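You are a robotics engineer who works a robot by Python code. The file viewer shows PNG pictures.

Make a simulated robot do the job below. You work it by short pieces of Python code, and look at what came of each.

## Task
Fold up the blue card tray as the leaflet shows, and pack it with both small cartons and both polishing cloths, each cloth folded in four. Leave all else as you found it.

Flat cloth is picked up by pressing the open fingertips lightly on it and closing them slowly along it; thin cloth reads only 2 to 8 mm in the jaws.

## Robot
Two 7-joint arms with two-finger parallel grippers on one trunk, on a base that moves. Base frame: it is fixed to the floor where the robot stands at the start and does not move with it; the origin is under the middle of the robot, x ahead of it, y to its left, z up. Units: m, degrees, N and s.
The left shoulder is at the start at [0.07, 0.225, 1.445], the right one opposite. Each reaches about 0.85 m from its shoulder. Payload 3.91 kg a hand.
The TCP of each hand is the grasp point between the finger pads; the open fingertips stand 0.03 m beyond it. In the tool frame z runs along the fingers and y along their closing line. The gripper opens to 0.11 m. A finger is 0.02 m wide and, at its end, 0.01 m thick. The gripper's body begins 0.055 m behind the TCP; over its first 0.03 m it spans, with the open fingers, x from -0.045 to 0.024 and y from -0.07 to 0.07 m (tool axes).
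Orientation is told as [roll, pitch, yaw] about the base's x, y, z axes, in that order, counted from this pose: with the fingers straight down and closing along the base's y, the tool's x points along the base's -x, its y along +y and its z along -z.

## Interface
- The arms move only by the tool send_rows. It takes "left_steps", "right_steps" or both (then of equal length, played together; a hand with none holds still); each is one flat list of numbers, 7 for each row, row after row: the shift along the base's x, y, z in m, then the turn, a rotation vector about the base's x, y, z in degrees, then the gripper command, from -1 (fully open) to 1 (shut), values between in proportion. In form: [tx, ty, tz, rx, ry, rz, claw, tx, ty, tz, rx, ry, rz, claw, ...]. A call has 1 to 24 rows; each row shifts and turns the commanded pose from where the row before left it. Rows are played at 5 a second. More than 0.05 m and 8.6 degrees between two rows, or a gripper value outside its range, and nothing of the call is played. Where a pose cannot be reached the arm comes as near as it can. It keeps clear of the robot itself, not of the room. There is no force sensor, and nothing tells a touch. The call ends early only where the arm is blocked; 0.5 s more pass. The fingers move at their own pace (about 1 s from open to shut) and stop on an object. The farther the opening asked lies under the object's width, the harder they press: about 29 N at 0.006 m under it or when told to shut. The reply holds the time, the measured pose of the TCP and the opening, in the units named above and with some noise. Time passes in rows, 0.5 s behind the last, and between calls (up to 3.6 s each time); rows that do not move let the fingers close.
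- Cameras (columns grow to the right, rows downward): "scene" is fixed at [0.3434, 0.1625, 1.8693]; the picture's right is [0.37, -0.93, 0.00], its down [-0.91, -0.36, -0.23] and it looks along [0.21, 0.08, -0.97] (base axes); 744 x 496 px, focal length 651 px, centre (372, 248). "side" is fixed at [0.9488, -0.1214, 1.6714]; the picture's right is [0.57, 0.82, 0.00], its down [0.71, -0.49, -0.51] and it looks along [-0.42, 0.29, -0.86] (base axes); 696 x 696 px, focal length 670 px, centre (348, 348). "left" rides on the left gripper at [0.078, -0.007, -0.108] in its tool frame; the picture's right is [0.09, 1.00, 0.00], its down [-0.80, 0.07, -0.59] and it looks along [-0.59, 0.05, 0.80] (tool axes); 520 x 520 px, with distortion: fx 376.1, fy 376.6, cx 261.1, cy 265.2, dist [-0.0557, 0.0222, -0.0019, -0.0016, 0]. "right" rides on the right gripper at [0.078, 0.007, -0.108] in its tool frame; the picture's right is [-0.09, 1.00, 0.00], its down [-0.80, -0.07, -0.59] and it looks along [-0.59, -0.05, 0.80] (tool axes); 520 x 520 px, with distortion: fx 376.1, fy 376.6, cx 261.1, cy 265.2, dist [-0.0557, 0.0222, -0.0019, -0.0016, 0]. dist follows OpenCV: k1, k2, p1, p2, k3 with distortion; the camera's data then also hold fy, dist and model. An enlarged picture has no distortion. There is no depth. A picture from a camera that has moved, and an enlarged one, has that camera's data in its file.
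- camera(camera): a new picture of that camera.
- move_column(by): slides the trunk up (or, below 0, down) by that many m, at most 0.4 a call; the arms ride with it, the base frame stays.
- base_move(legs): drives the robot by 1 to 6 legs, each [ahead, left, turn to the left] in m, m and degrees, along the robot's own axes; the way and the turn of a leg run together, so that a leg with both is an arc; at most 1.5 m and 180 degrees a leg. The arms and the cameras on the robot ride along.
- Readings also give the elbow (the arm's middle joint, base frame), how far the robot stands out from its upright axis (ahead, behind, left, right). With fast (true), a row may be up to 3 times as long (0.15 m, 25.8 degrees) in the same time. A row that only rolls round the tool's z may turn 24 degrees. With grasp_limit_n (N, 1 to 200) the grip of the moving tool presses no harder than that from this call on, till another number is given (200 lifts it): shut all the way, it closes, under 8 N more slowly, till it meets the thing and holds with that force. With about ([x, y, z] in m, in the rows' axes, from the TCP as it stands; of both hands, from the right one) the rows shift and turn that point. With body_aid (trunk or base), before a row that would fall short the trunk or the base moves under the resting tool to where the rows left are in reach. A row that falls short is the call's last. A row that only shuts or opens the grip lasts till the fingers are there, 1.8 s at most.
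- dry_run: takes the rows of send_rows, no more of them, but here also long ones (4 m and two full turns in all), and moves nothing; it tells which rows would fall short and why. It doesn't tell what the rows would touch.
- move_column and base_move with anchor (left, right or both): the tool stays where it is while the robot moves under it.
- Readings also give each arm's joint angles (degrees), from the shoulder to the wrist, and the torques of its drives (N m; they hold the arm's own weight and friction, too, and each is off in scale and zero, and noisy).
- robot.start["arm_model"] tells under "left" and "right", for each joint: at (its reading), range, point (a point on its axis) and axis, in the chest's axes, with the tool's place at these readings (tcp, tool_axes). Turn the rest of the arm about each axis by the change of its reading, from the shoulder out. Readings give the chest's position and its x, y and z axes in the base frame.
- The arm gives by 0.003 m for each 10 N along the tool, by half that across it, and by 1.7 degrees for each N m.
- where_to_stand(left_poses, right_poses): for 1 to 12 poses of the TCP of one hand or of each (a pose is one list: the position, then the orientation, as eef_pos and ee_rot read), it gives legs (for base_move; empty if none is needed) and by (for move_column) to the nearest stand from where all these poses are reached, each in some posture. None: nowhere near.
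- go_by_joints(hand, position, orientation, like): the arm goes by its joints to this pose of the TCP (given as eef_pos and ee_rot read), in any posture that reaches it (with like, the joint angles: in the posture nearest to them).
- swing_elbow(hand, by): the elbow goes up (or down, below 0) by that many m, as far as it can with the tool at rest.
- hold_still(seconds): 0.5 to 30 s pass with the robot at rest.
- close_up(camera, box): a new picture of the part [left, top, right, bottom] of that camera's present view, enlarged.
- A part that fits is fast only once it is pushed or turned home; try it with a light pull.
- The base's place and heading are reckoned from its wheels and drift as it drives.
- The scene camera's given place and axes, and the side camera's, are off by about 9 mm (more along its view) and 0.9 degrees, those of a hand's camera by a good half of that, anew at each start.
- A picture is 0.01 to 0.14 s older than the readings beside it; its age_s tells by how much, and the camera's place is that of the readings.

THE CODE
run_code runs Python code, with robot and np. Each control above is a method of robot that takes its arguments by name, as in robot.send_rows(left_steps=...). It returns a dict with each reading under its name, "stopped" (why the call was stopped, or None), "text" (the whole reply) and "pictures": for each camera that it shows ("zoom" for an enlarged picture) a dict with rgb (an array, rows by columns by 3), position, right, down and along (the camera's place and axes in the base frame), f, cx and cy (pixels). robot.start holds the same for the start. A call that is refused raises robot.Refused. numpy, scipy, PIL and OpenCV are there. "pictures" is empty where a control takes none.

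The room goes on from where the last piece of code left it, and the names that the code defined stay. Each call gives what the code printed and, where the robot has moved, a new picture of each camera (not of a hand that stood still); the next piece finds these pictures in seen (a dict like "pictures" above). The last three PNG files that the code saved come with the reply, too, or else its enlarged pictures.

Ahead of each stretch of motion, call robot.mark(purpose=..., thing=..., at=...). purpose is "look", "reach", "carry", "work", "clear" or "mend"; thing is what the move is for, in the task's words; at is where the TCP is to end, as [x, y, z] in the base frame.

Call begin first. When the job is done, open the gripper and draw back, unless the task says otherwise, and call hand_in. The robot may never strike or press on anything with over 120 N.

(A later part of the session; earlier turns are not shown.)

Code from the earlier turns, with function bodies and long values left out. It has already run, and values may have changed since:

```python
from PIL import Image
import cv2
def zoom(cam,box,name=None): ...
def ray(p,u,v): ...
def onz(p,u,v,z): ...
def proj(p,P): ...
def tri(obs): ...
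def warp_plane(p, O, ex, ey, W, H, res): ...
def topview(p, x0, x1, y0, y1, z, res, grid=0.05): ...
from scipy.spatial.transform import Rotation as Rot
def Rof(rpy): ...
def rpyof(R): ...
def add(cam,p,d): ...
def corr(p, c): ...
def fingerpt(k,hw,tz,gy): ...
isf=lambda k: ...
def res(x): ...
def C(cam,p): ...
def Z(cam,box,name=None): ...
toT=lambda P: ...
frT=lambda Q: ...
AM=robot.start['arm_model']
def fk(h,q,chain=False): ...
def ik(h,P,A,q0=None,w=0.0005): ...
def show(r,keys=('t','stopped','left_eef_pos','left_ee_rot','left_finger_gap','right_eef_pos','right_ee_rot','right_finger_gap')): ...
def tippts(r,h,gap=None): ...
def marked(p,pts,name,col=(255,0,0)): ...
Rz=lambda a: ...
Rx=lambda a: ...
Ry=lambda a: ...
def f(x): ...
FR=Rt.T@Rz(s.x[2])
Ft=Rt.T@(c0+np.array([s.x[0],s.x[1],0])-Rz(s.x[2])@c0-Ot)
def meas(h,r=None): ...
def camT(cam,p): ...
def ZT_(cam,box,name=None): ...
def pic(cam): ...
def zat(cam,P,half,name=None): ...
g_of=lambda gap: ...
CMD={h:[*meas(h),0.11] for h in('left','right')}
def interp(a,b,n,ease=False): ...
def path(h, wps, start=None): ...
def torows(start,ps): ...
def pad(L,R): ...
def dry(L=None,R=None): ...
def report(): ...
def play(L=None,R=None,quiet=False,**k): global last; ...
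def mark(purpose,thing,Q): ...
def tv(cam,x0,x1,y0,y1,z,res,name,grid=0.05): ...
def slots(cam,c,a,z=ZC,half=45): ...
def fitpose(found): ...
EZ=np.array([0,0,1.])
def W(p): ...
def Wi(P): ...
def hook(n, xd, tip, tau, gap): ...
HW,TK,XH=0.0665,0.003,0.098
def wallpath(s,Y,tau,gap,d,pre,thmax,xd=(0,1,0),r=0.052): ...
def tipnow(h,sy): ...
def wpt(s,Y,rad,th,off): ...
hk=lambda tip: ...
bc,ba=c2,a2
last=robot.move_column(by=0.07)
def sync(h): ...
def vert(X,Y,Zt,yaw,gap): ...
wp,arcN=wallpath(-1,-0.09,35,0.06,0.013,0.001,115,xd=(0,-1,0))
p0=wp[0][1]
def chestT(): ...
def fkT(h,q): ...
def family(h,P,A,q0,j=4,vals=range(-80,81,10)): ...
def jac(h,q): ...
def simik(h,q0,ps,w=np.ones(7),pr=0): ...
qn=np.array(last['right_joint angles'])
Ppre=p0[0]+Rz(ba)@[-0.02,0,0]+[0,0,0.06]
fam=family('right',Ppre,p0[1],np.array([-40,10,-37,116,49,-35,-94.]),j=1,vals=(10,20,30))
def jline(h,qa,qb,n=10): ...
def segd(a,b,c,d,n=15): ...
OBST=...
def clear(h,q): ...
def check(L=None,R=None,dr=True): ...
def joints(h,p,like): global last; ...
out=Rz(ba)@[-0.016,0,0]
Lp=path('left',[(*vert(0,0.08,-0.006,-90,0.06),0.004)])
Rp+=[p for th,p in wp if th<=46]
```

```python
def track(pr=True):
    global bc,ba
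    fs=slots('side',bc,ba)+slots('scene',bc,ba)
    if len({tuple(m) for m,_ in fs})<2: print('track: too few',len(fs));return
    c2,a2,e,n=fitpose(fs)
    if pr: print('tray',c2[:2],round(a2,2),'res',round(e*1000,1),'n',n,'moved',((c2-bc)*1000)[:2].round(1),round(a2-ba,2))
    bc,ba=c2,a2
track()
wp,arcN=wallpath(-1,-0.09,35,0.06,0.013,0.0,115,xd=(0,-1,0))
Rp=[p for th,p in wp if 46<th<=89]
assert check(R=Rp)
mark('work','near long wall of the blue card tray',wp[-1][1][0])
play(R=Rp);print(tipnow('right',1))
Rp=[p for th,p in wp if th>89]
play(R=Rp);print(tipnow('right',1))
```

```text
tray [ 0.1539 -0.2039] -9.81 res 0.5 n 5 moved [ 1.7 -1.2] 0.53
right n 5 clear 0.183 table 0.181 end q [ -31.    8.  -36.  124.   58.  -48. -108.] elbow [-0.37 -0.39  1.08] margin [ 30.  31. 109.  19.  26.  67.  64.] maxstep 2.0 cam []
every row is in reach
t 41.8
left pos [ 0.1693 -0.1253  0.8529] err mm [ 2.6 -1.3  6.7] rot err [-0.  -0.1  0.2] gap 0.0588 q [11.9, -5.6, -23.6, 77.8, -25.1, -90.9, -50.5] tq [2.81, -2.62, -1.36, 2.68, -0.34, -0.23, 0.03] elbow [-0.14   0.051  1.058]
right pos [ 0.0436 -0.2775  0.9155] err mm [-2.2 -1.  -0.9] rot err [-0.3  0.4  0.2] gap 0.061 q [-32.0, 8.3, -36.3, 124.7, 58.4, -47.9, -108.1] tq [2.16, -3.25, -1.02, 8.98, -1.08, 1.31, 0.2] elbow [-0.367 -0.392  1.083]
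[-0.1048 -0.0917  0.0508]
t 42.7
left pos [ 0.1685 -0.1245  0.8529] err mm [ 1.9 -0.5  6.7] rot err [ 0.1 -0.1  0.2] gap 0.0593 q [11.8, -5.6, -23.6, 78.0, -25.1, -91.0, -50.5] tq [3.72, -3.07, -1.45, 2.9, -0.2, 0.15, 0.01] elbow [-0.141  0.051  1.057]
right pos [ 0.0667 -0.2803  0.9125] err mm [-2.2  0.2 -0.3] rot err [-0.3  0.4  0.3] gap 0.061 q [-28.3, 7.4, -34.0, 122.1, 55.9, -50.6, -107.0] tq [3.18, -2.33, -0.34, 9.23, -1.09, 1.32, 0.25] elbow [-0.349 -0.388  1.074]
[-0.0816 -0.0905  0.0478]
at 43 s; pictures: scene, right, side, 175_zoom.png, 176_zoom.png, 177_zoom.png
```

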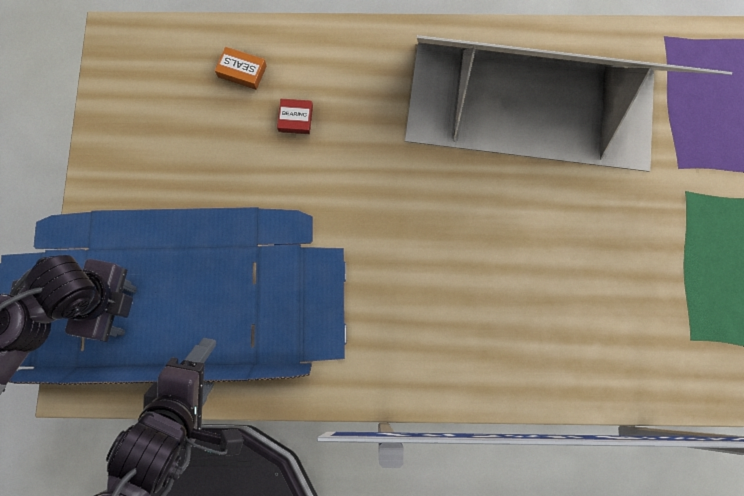

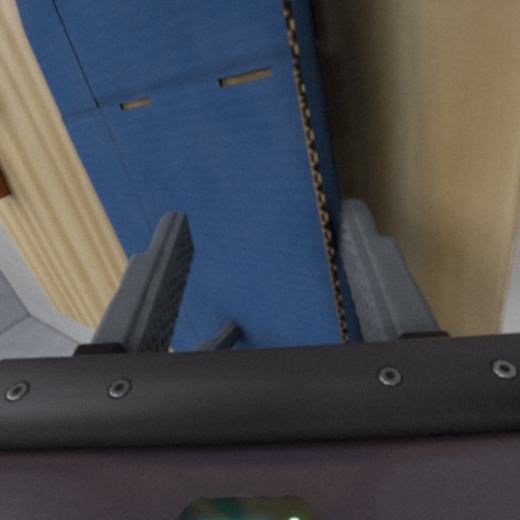

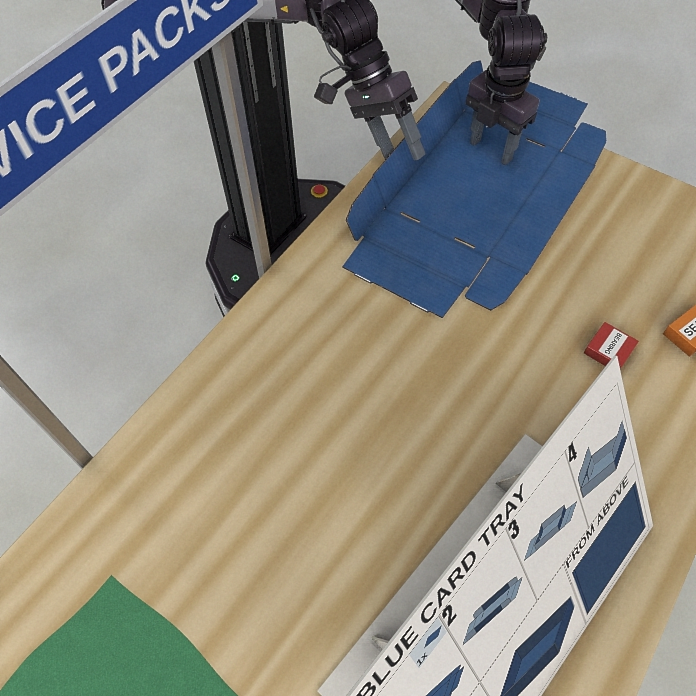

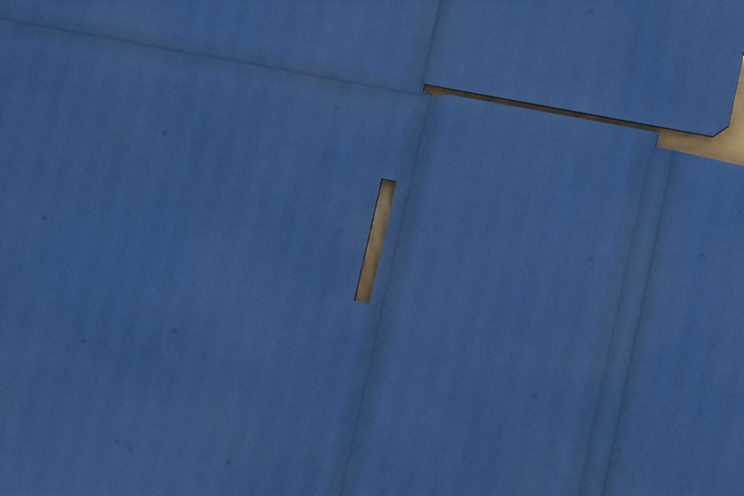

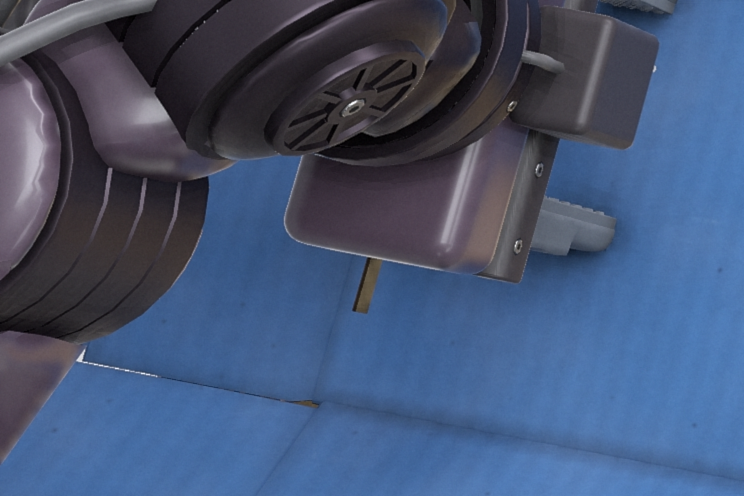

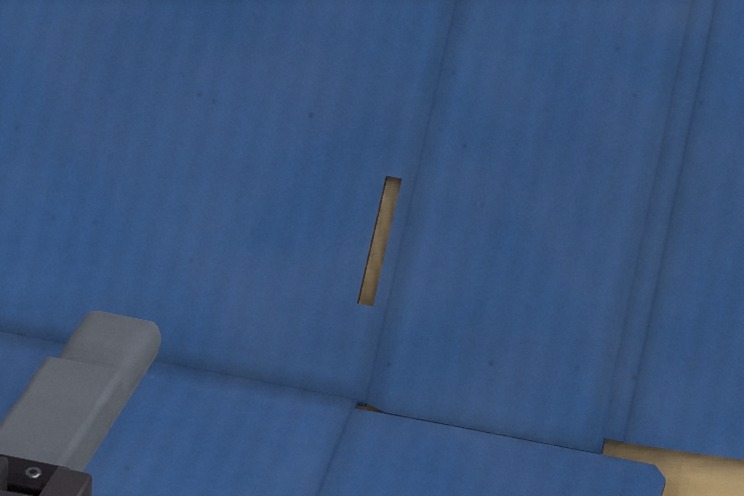

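```python
bc=np.array([0.178,-0.20,0]);ba=1.5
track();track()
print('tip',tipnow('right',1),'holder',Wi(meas('left')[0]))
def model(wN=0,wF=0,eNL=0,eNR=0,eFL=0,eFR=0,L=(0,0,0),R=(0,0,0)):
    polys={'base':np.array([[.098,.141,0],[.098,-.141,0],[-.098,-.141,0],[-.098,.141,0]])}
    for s,th,nm,ears in((-1,wN,'N',(eNL,eNR)),(1,wF,'F',(eFL,eFR))):
        a=np.radians(th);u=np.array([s*np.cos(a),0,np.sin(a)]);nn=np.array([-s*np.sin(a),0,np.cos(a)]);O=np.array([s*XH,0,0]);Yv=np.array([0,1.,0])
        polys['w'+nm]=np.array([O+Yv*y+u*r for y,r in((.141,0),(.141,HW),(-.141,HW),(-.141,0))])
        for sy,e,n2 in((1,ears[0],'L'),(-1,ears[1],'R')):
            b=np.radians(e);v=sy*Yv*np.cos(b)+nn*np.sin(b)
            polys['e'+nm+n2]=np.array([O+Yv*sy*.141+v*l+u*r for l,r in((0,.002),(.0878,.002),(.0917,.0063),(.0917,.0486),(.067,.060),(0,.0645))])
    for sy,an,nm in((1,L,'L'),(-1,R,'R')):
        P=np.array([0,sy*.1432,0]);t=0
        for k,(ln,w0,w1) in enumerate(((.0695,.098,.098),(.0085,.0943,.0943),(.0633,.0943,.0908))):
            t+=np.radians(an[k]);Q=P+ln*np.array([0,sy*np.cos(t),np.sin(t)]);X=np.array([1.,0,0])
            polys[nm+str(k)]=np.array([P+X*w0,Q+X*w1,Q-X*w1,P-X*w0]);P=Q
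    return polys
ST=dict()
def overlay(p,name,**k):
    im=p['rgb'].copy()
    for nm,pl in model(**{**ST,**k}).items():
        uv=proj(p,[W(x) for x in pl])
        if np.abs(uv).max()<2e4: cv2.polylines(im,[np.round((uv-.5)*16).astype(np.int32)],True,(255,255,0),1,cv2.LINE_AA,4)
    Image.fromarray(im).save(name)
def angfrom(p,u,v,fn,rng=np.arange(-10,200,0.5)):
    d=[np.linalg.norm(proj(p,W(fn(t)))[0]-[u,v]) for t in rng];return rng[int(np.argmin(d))],round(min(d),1)
a=zat('side',W([-0.03,-0.02,0.03]),130);overlay(a,'z0.png',wN=70)
b=zat('scene',W([-0.05,-0.1,0.03]),75);overlay(b,'z1.png',wN=70)
```

```text
tray [ 0.1777 -0.197 ] 1.81 res 0.6 n 5 moved [-0.3  3. ] 0.31
tray [ 0.1777 -0.197 ] 1.81 res 0.6 n 5 moved [-0. -0.] -0.0
tip [-0.1221 -0.0784  0.0478] holder [-0.0069  0.0727  0.0307]
at 43 s; pictures: z0.png, z1.png
```

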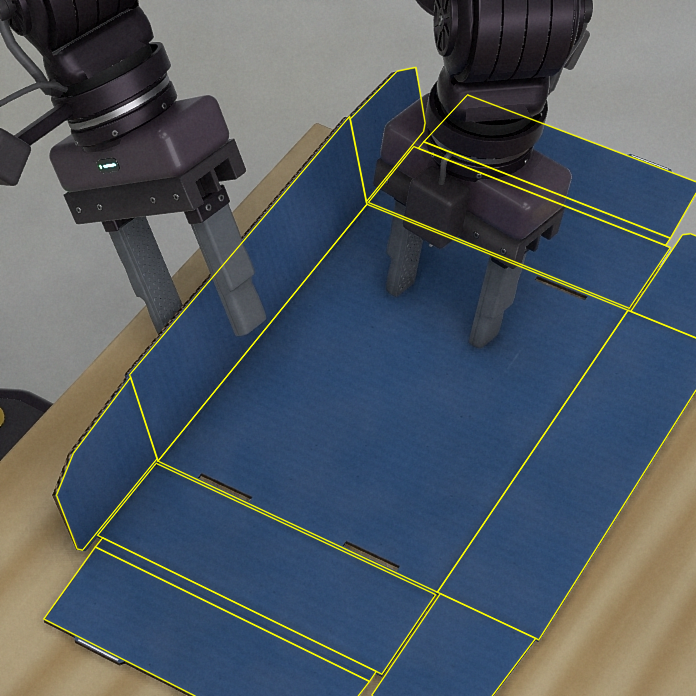

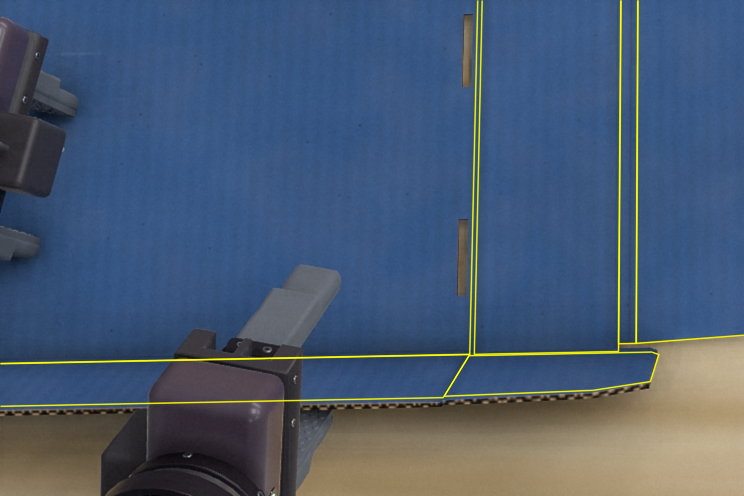

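```python
def arc(s,Y,r,th,tau,gap,xd): return hook([s,0,0],xd,wpt(s,Y,r,th,TK),tau,gap)
Lp=path('left',[(np.r_[meas('left')[0][:2]*0.3+CMD['left'][0][:2]*0.7,0.8528-0.013],None,None,0.004)])
Rp=[CMD['right']]*1+[arc(-1,Y,0.054,th,t,0.06,(0,-1,0)) for th,Y,t in((72,-0.075,35),(79,-0.07,35),(87,-0.065,34),(96,-0.06,33),(105,-0.06,32),(113,-0.06,31),(120,-0.06,30),(122,-0.06,30))]
assert check(Lp,Rp)
mark('work','near long wall of the blue card tray',Rp[-1][0])
play(Lp,Rp);track();print(tipnow('right',1))
a=zat('side',W([-0.03,-0.02,0.03]),130);overlay(a,'z0.png',wN=120)
Rp=[arc(-1,-0.06,0.054,th,30,0.06,(0,-1,0)) for th in(110,96,82,72)]
mark('clear','near long wall of the blue card tray',Rp[-1][0])
play(R=Rp)
a=zat('side',W([-0.03,-0.02,0.03]),130);overlay(a,'z1.png',wN=90)
b=zat('scene',W([-0.05,-0.1,0.03]),75);overlay(b,'z2.png',wN=90)
```

```text
left n 9 clear 0.370 table 0.150 end q [ 12.  -5. -24.  75. -25. -89. -51.] elbow [-0.14  0.05  1.06] margin [ 78.  18. 123.  68.  59.  26. 121.] maxstep 2.0 cam []
right n 9 clear 0.175 table 0.174 end q [ -18.    6.  -29.  116.   40.  -64. -105.] elbow [-0.3  -0.39  1.05] margin [ 35.  29. 113.  20.  29.  51.  65.] maxstep 20.0 cam []
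every row is in reach
Traceback (most recent call last):
  File "code40", line 7, in <module>
    play(Lp,Rp);track();print(tipnow('right',1))
    ~~~~^^^^^^^
  File "code19", line 72, in play
    last=robot.send_rows(**kw)
Refused: row 2 steps farther than a row can; nothing moved
at 43 s; pictures: scene, side
```

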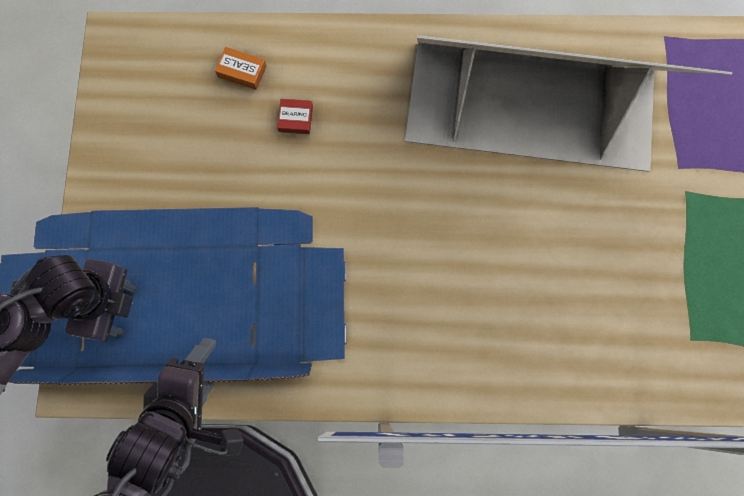

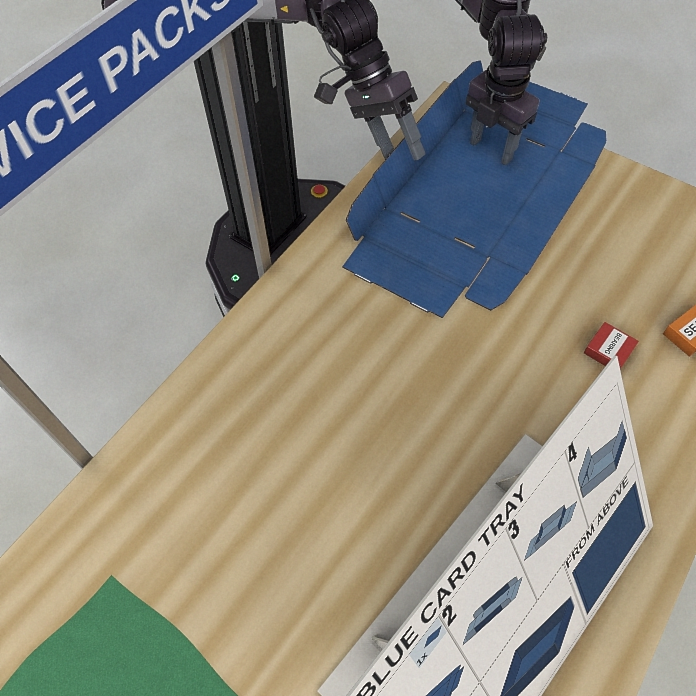

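```python
def dense(h,ps,step=0.045): return path(h,[(p[0],p[1],p[2],step) for p in ps])
Rp=dense('right',[CMD['right']]+[arc(-1,Y,0.054,th,t,0.06,(0,-1,0)) for th,Y,t in((72,-0.075,35),(79,-0.07,35),(87,-0.065,34),(96,-0.06,33),(105,-0.06,32),(113,-0.06,31),(120,-0.06,30),(122,-0.06,30))])
assert check(Lp,Rp)
mark('work','near long wall of the blue card tray',Rp[-1][0])
play(Lp,Rp);track();print(tipnow('right',1))
a=zat('side',W([-0.03,-0.02,0.03]),130);overlay(a,'z0.png',wN=120)
Rp=[arc(-1,-0.06,0.054,th,30,0.06,(0,-1,0)) for th in(110,96,82,72)]
mark('clear','near long wall of the blue card tray',Rp[-1][0])
play(R=Rp)
a=zat('side',W([-0.03,-0.02,0.03]),130);overlay(a,'z1.png',wN=90)
b=zat('scene',W([-0.05,-0.1,0.03]),75);overlay(b,'z2.png',wN=90)
```

```text
left n 10 clear 0.370 table 0.150 end q [ 12.  -5. -24.  75. -25. -89. -51.] elbow [-0.14  0.05  1.06] margin [ 78.  18. 123.  68.  59.  26. 121.] maxstep 2.0 cam []
right n 10 clear 0.175 table 0.174 end q [ -18.    6.  -29.  116.   40.  -64. -105.] elbow [-0.3  -0.39  1.05] margin [ 35.  29. 113.  20.  29.  51.  65.] maxstep 11.0 cam []
every row is in reach
t 45.0
left pos [ 0.1685 -0.1245  0.8528] err mm [ 1.3 -0.4 13. ] rot err [ 0.2 -0.1  0.2] gap 0.0593 q [12.3, -5.6, -23.8, 77.1, -25.0, -90.6, -50.4] tq [1.44, -1.98, -0.92, -1.28, -0.19, 0.94, -0.01] elbow [-0.139  0.051  1.059]
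right pos [ 0.1171 -0.258   0.9128] err mm [-2.3  0.8  1.8] rot err [0.2 0.4 0.3] gap 0.0606 q [-18.3, 6.7, -28.7, 116.5, 39.1, -65.0, -103.9] tq [4.33, -2.16, 0.19, 7.08, -0.48, 1.07, 0.14] elbow [-0.299 -0.386  1.056]
tray [ 0.1777 -0.1972] 1.89 res 0.7 n 4 moved [-0.  -0.2] 0.08
[-0.0748 -0.0588  0.0492]
t 46.8
left pos [ 0.1685 -0.1246  0.8528] err mm [ 1.3 -0.5 13. ] rot err [ 0.2 -0.1  0.2] gap 0.0593 q [12.2, -5.6, -23.7, 77.3, -25.0, -90.8, -50.4] tq [1.42, -2.01, -0.89, -1.23, -0.2, 0.98, -0.05] elbow [-0.139  0.051  1.058]
right pos [ 0.0733 -0.2605  0.9139] err mm [-0.5  0.2 -0.1] rot err [0.2 0.2 0.2] gap 0.0605 q [-25.3, 10.6, -32.1, 122.6, 43.7, -61.8, -104.8] tq [1.26, -1.99, 0.63, 7.58, -0.42, 0.65, 0.12] elbow [-0.334 -0.405  1.069]
at 47 s; pictures: scene, right, side, z0.png, z1.png, z2.png
```

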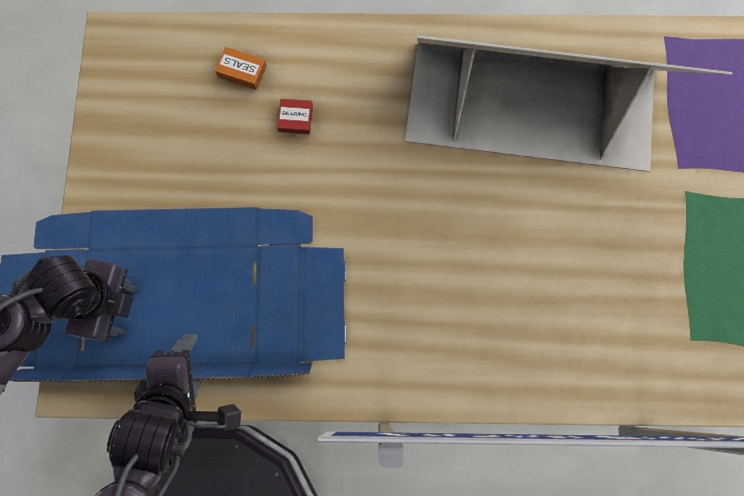

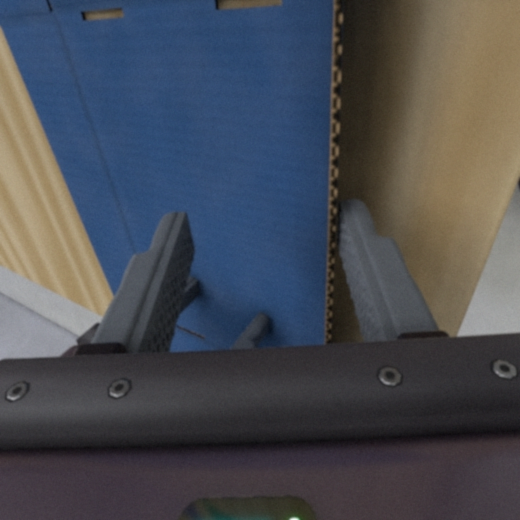

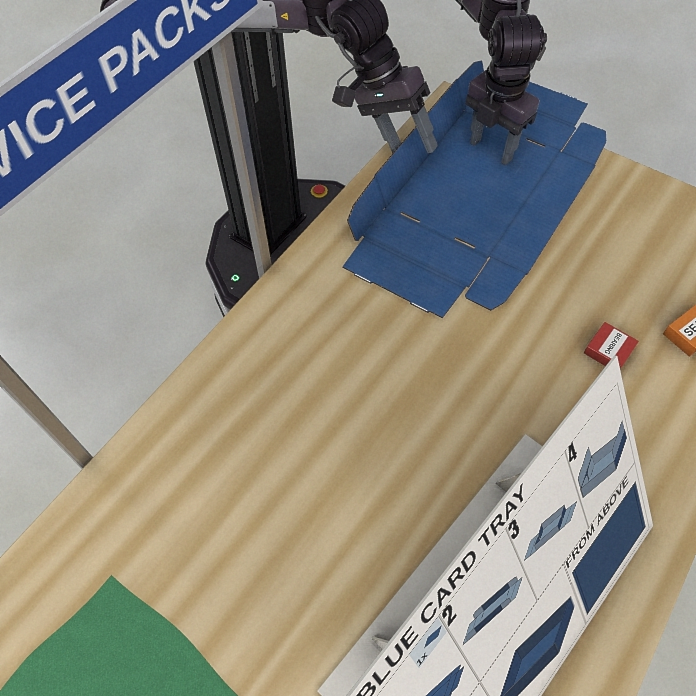

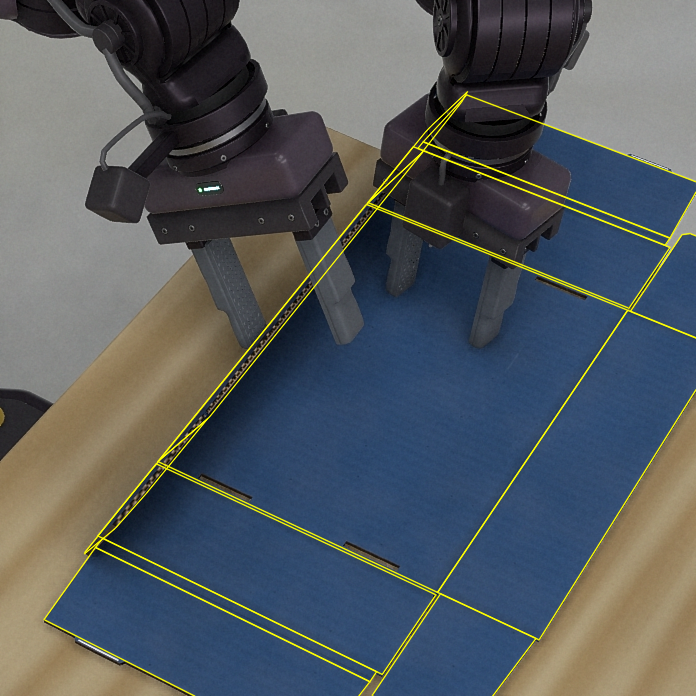

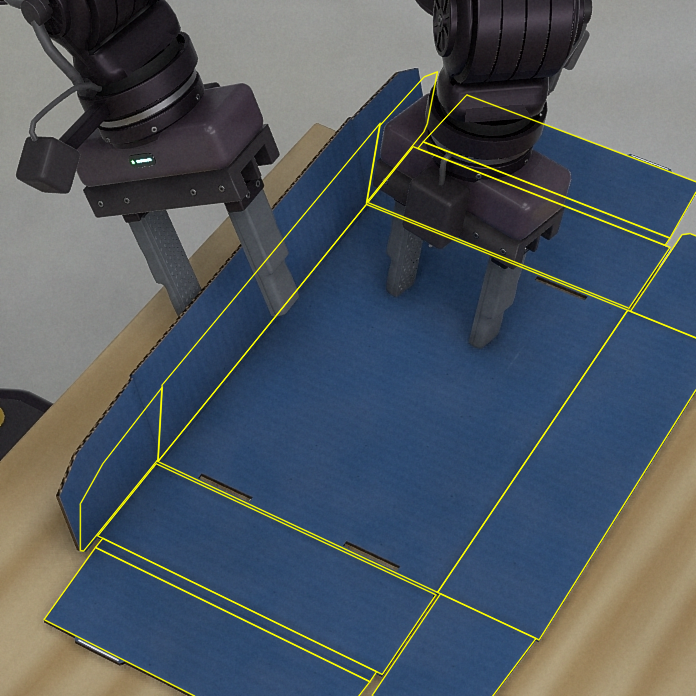

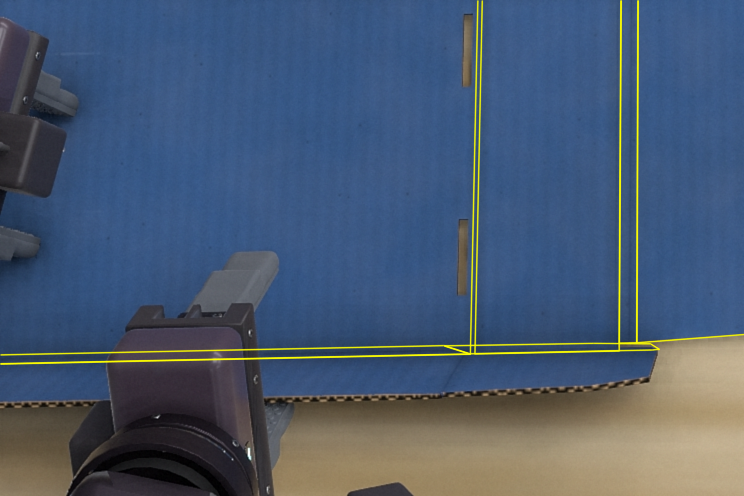

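```python
c=ZT_('right',(290,150,410,270),'z0.png')
b=zat('scene',W([-0.11,-0.12,0.05]),42);overlay(b,'z1.png',wN=72)
a=zat('side',W([-0.11,-0.12,0.04]),58);overlay(a,'z2.png',wN=72)
print(tipnow('right',1))
```

```text
[-0.1184 -0.0597  0.0502]
at 47 s; pictures: z0.png, z1.png, z2.png
```

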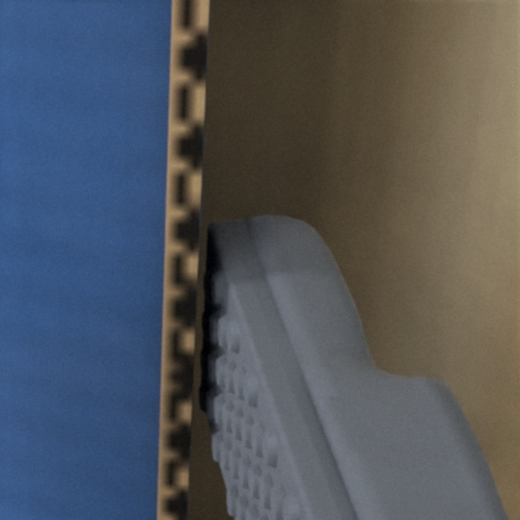

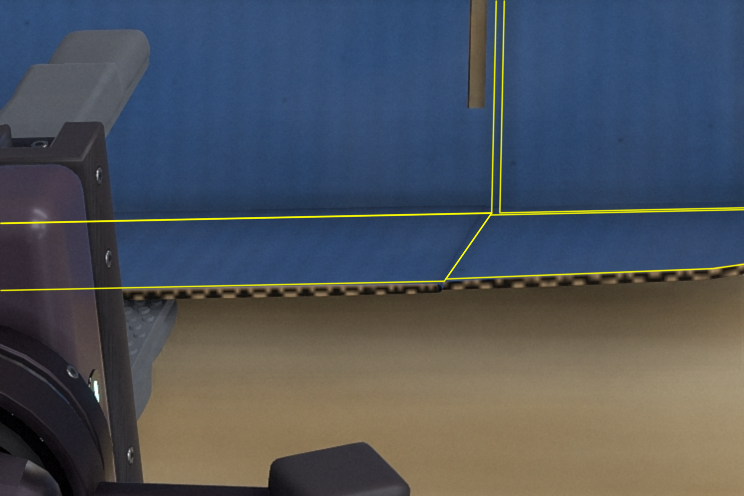

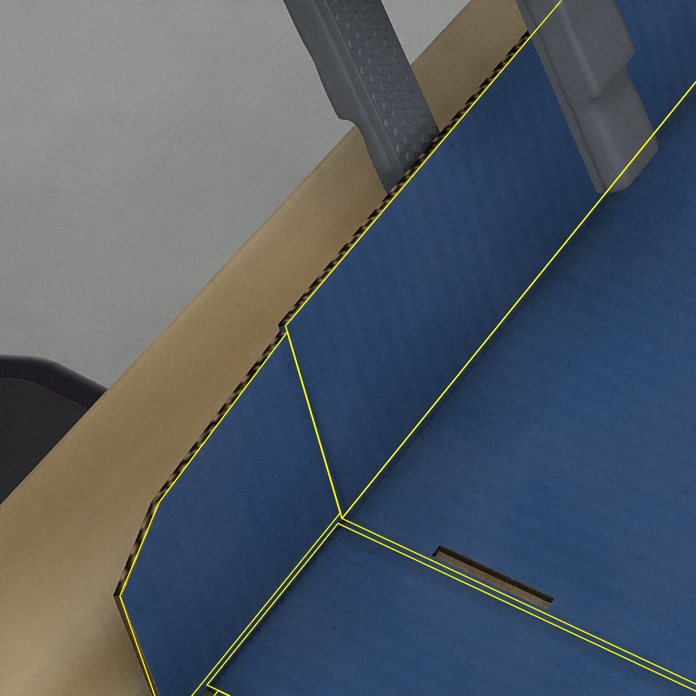

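```python
Rp=[arc(-1,-0.06,0.054,th,30,0.06,(0,-1,0)) for th in(62,52,44)]
mark('clear','near long wall of the blue card tray',Rp[-1][0])
play(R=Rp)
c=ZT_('right',(200,100,460,330),'z0.png')
b=zat('scene',W([-0.11,-0.12,0.05]),42);overlay(b,'z1.png',wN=60)
a=zat('side',W([-0.11,-0.12,0.04]),58);overlay(a,'z2.png',wN=60)
```

```text
t 47.8
left pos [ 0.1686 -0.1246  0.8528] err mm [ 1.4 -0.5 13. ] rot err [ 0.2 -0.1  0.2] gap 0.0594 q [12.2, -5.6, -23.7, 77.3, -25.0, -90.8, -50.4] tq [1.12, -2.04, -0.96, -0.8, -0.15, 1.04, -0.04] elbow [-0.139  0.051  1.058]
right pos [ 0.053  -0.2611  0.8985] err mm [ 0.5  0.2 -0.4] rot err [0.2 0.  0.2] gap 0.0602 q [-30.0, 11.2, -31.5, 122.7, 40.4, -57.3, -101.9] tq [-0.42, -1.37, 0.01, 7.28, -0.4, 0.49, 0.13] elbow [-0.356 -0.408  1.08 ]
at 48 s; pictures: scene, right, side, z0.png, z1.png, z2.png
```

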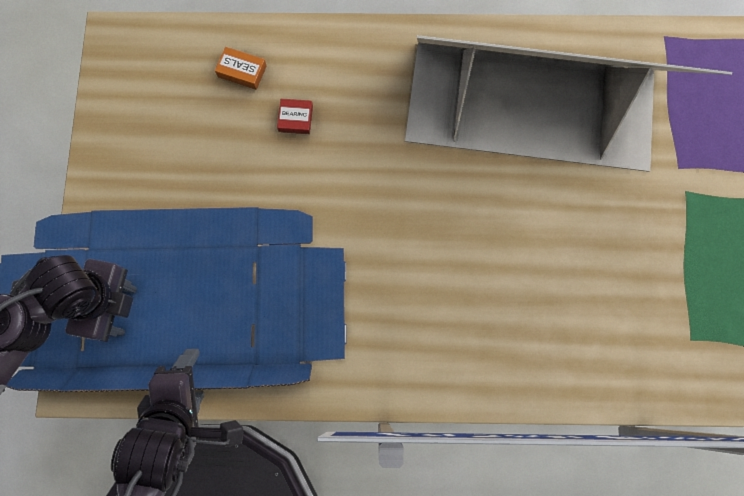

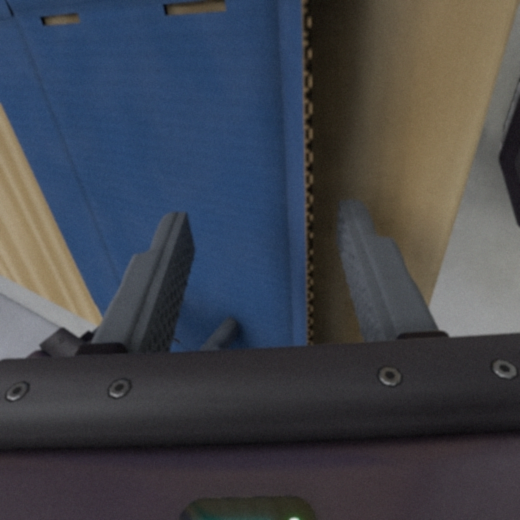

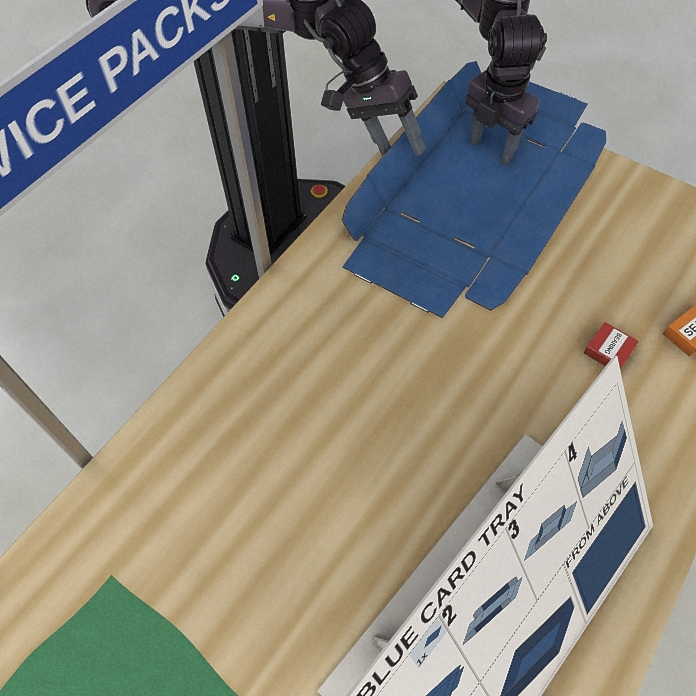

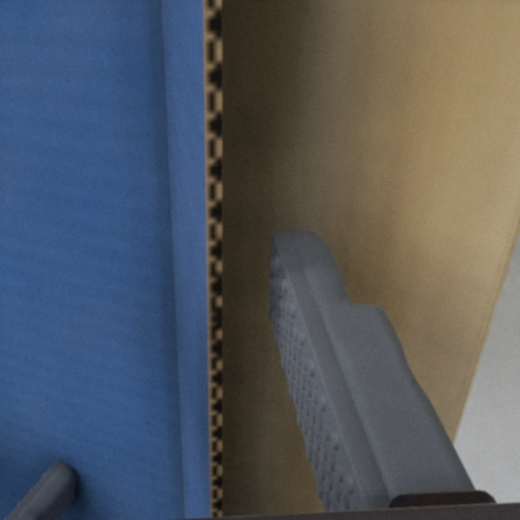

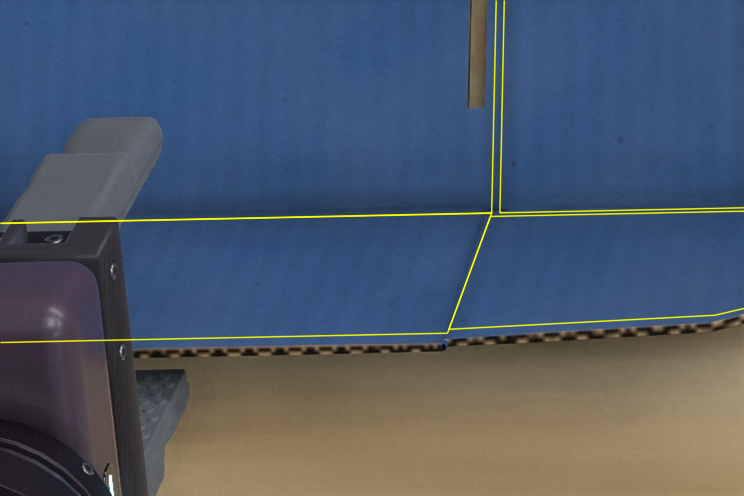

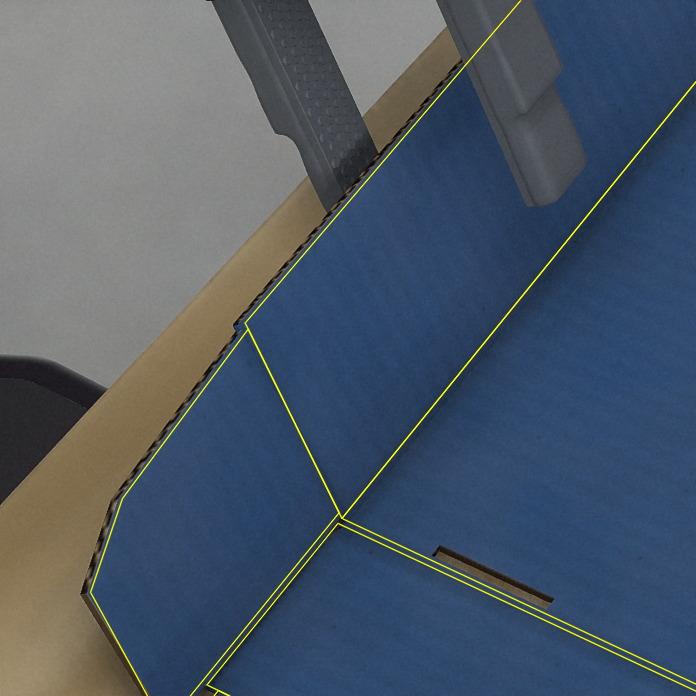

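```python
FP=np.array([[0,0],[0.004,0]]+[[0.004+0.006*np.sin(a),-0.006+0.006*np.cos(a)] for a in np.radians([20,40,60,75,90])])
def touch(n,xd,pt,m,tau,gap):
    # outer fingertip touches point pt of a panel whose normal toward the finger is m
    n=np.array(n,float);t=np.radians(tau);z=-np.cos(t)*EZ-np.sin(t)*n;o=np.cos(t)*n-np.sin(t)*EZ
    s=min((a*o+b*z)@m for a,b in FP)
    return hook(n,xd,np.array(pt)-s*np.array(m),tau,gap)
def arc(s,Y,r,th,tau,gap,xd):
    a=np.radians(th);return touch([s,0,0],xd,wpt(s,Y,r,th,TK),np.array([s*np.sin(a),0,-np.cos(a)]),tau,gap)
Lp=dense('left',[[CMD['left'][0]+[0,0,0.010],CMD['left'][1],0.06],vert(0.0,0.074,0.008,-98,0.06),vert(0.03,0.07,0.009,-92,0.06),vert(0.04,0.07,0.003,-90,0.06),vert(0.04,0.07,-0.005,-90,0.06),vert(0.04,0.07,-0.011,-90,0.06)])
Rp=dense('right',[CMD['right']]*(len(Lp)-1)+[arc(-1,-0.06,0.054,th,30,0.06,(0,-1,0)) for th in(54,68,84,100,115,128,140,150)])
assert check(Lp,Rp)
mark('work','near long wall of the blue card tray',Rp[-1][0])
play(Lp,Rp);track()
e=np.linalg.norm(meas('right')[0]-CMD['right'][0]);print(e)
if e<0.005:
    play(R=[arc(-1,-0.06,0.054,th,30,0.06,(0,-1,0)) for th in(158,164,168)])
a=zat('side',W([-0.03,-0.02,0.03]),130);overlay(a,'z0.png',wN=168)
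```

```text
left n 13 clear 0.367 table 0.151 end q [ 21.  -8. -22.  63. -18. -86. -46.] elbow [-0.1   0.04  1.08] margin [ 78.  15. 124.  61.  59.  23. 121.] maxstep 7.0 cam []
right n 13 clear 0.176 table 0.171 end q [ -16.    2.  -25.  110.   34.  -62. -103.] elbow [-0.29 -0.37  1.05] margin [ 37.  25. 114.  22.  39.  50.  66.] maxstep 3.0 cam []
every row is in reach
t 50.8
left pos [ 0.2153 -0.1269  0.8528] err mm [-0.1 -1.  11.6] rot err [ 0.1 -0.1 -0. ] gap 0.0601 q [20.7, -8.0, -22.4, 65.9, -18.9, -87.9, -45.3] tq [4.52, -2.55, -0.05, 1.4, -0.1, 0.63, 0.06] elbow [-0.099  0.039  1.075]
right pos [ 0.1361 -0.2586  0.897 ] err mm [-2.5 -0.1  3.8] rot err [0.2 0.8 0.2] gap 0.0606 q [-16.4, 2.7, -24.8, 111.5, 34.0, -63.7, -103.5] tq [4.9, -2.67, 0.35, 4.78, -0.44, 1.21, 0.08] elbow [-0.289 -0.367  1.052]
track: too few 2
0.004581082331983778
t 52.1
left pos [ 0.2153 -0.1269  0.8528] err mm [-0.1 -1.  11.6] rot err [ 0.  -0.2 -0. ] gap 0.0599 q [20.8, -8.1, -22.3, 65.7, -18.9, -87.8, -45.3] tq [4.05, -2.7, -0.43, 1.18, -0.14, 0.33, 0.09] elbow [-0.098  0.038  1.075]
right pos [ 0.1418 -0.2585  0.8887] err mm [-3.4 -0.2  9.5] rot err [0.2 1.1 0.2] gap 0.0601 q [-15.6, 1.5, -23.5, 109.2, 31.9, -63.1, -102.8] tq [1.92, -2.01, 0.71, 0.72, -0.59, 1.02, 0.18] elbow [-0.285 -0.361  1.051]
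at 52 s; pictures: scene, right, left, side, z0.png
```

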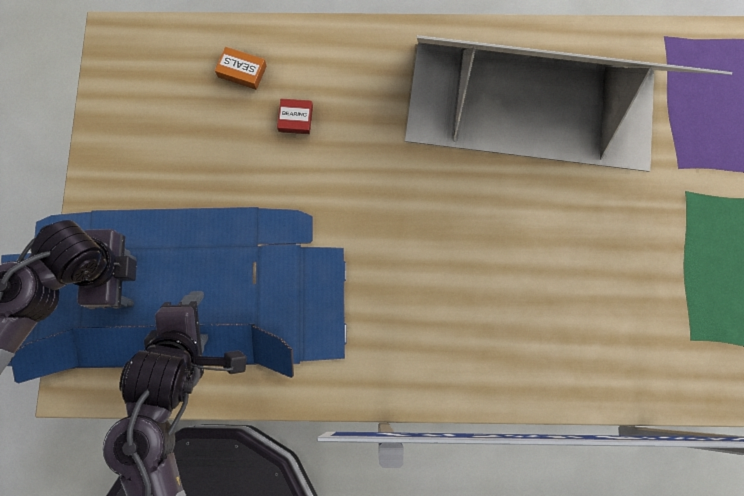

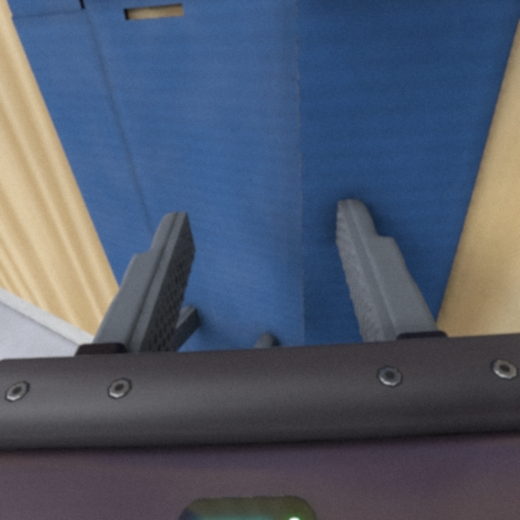

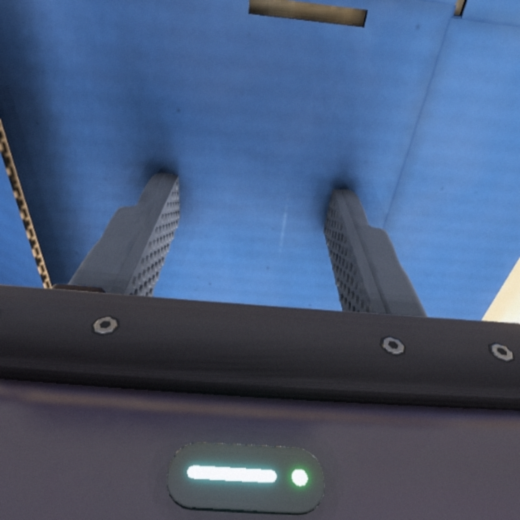

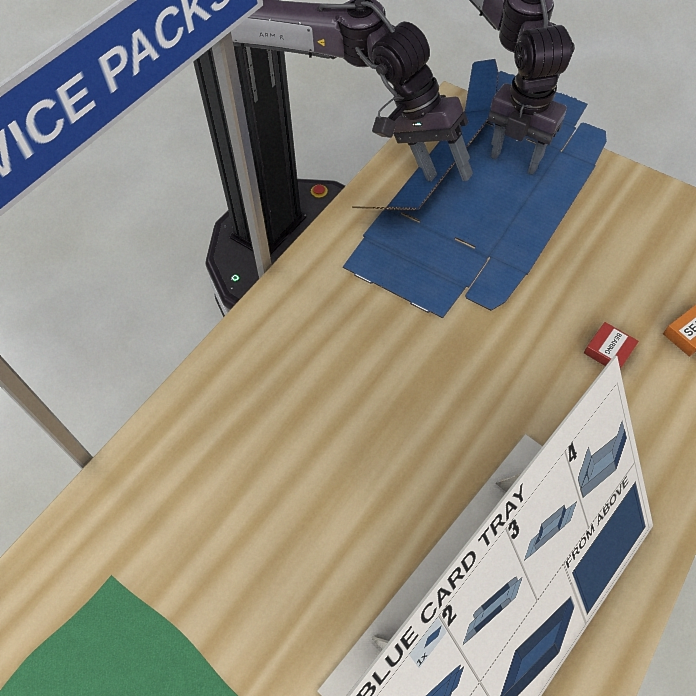

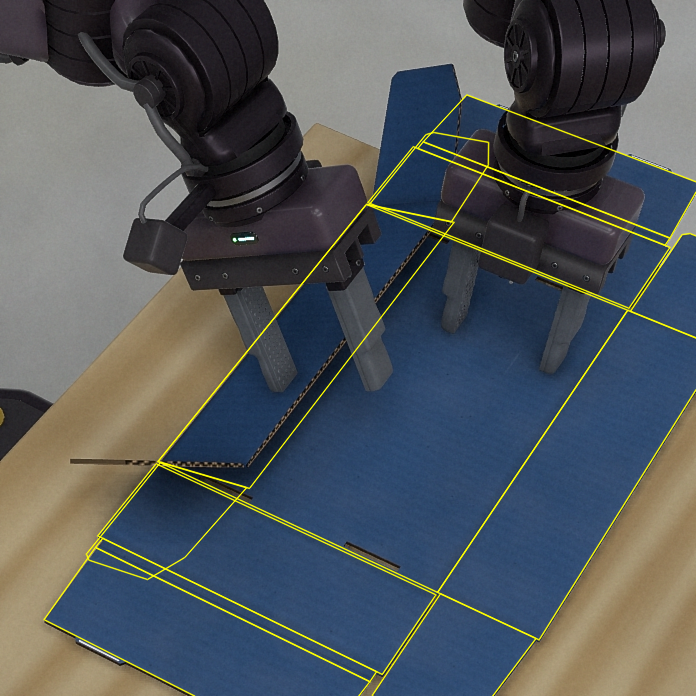

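```python
overlay(a,'z0.png',wN=155,eNR=-45,eNL=-45)
Rp=[arc(-1,-0.06,0.054,th,30,0.06,(0,-1,0)) for th in(156,144,130,115,100,86,72,60)]
mark('clear','near long wall of the blue card tray',Rp[-1][0])
play(R=Rp);track()
b=zat('scene',W([-0.08,-0.12,0.05]),60);overlay(b,'z1.png',wN=75)
a=zat('side',W([-0.03,-0.02,0.03]),130);overlay(a,'z2.png',wN=75)
```

```text
t 54.1
left pos [ 0.2153 -0.1269  0.8528] err mm [ 0.  -1.  11.6] rot err [ 0.1 -0.1 -0. ] gap 0.0599 q [20.5, -8.0, -22.4, 66.3, -18.9, -88.1, -45.2] tq [5.79, -2.12, -0.22, 1.27, 0.17, 1.35, 0.05] elbow [-0.099  0.039  1.074]
right pos [ 0.0641 -0.2615  0.9086] err mm [ 0.3 -0.5 -0.2] rot err [0.2 0.1 0.1] gap 0.0602 q [-27.6, 10.7, -31.8, 123.0, 42.6, -59.9, -104.1] tq [0.74, -1.18, 0.13, 7.51, -0.41, 0.4, 0.13] elbow [-0.344 -0.405  1.074]
tray [ 0.1781 -0.197 ] 1.83 res 0.5 n 6 moved [0.5 0.2] -0.05
at 54 s; pictures: scene, right, side, z0.png, z1.png, z2.png
```

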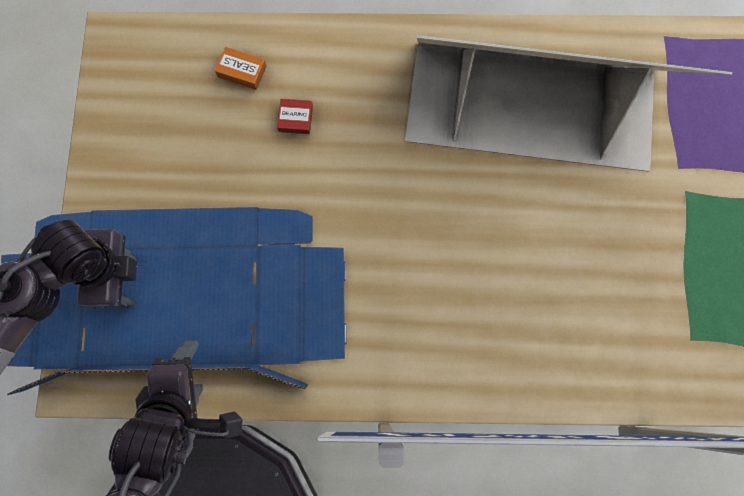

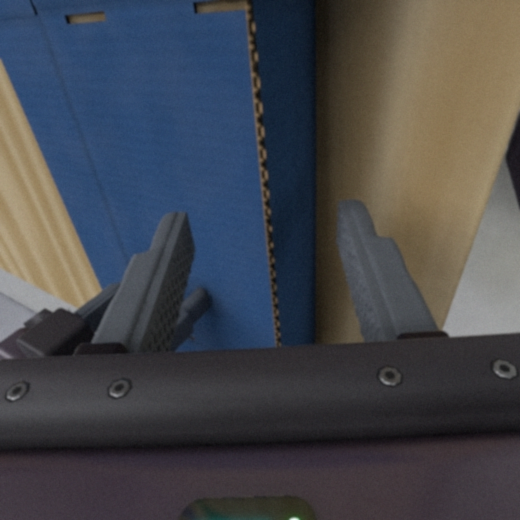

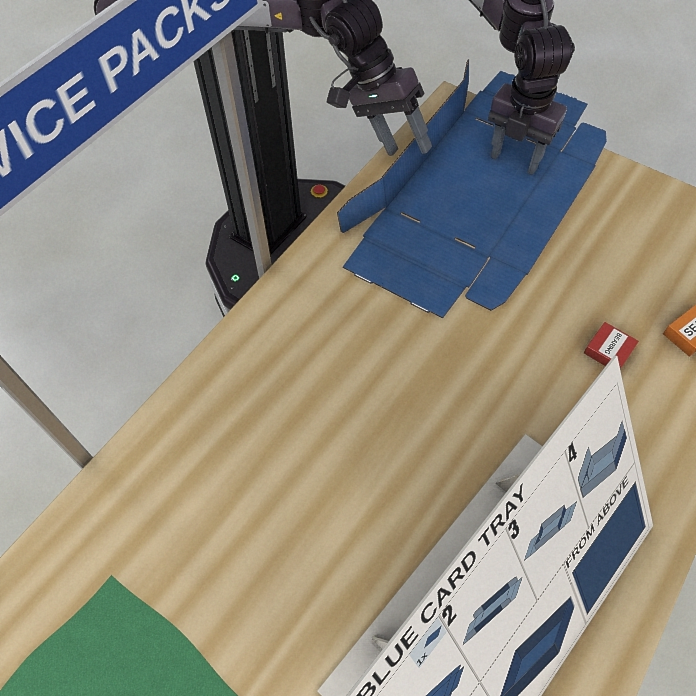

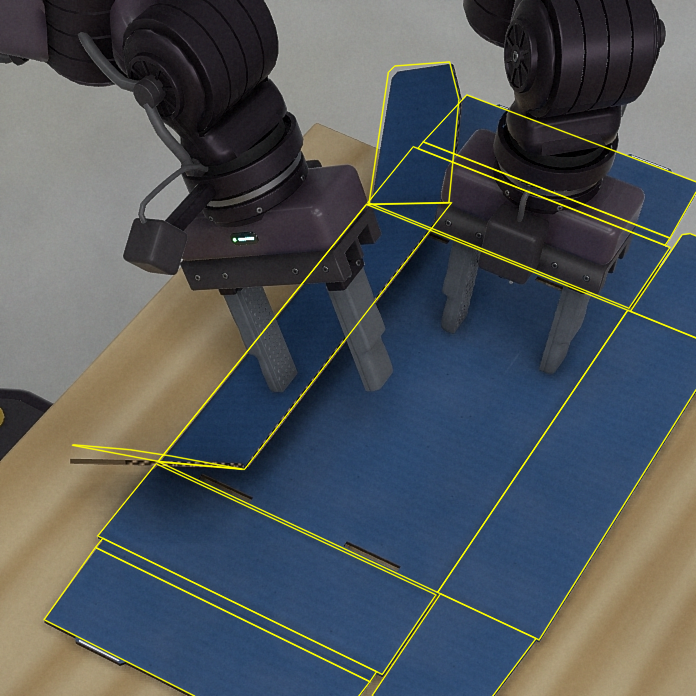

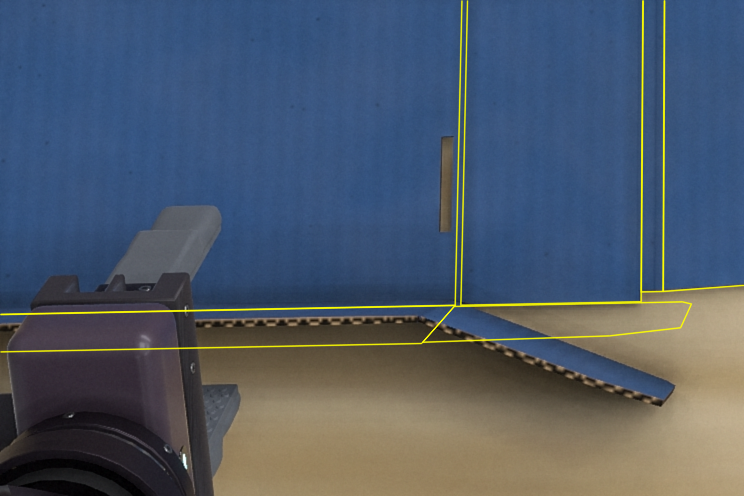

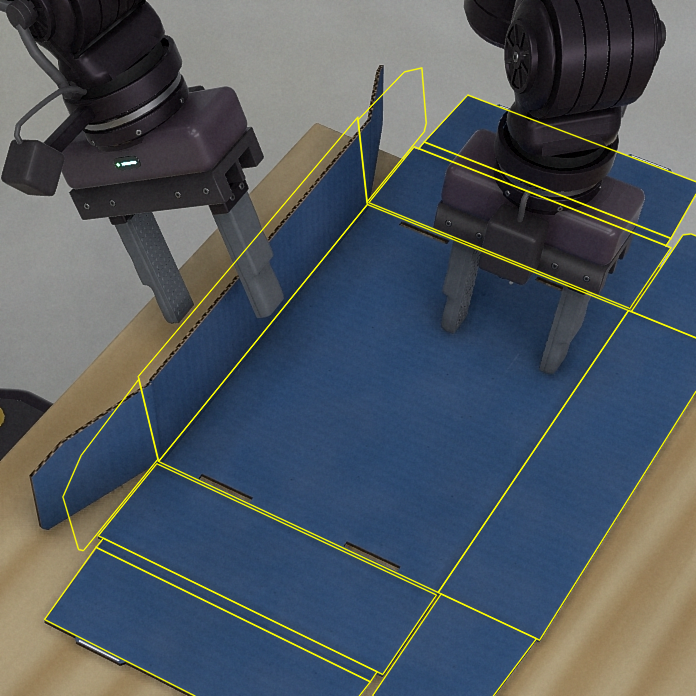

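```python
a=zat('side',W([-0.12,-0.19,0.03]),45);b=zat('scene',W([-0.12,-0.19,0.03]),40)
overlay(a,'z0.png',wN=84,eNR=-23);overlay(b,'z1.png',wN=84,eNR=-23)
print(model(wN=84,eNR=-23)['eNR'])
```

```text
[[-0.0982 -0.141   0.002 ]
 [-0.1323 -0.2218 -0.0016]
 [-0.1343 -0.2254  0.0025]
 [-0.1387 -0.2254  0.0446]
 [-0.1303 -0.2027  0.0569]
 [-0.1047 -0.141   0.0641]]
at 54 s; pictures: z0.png, z1.png
```

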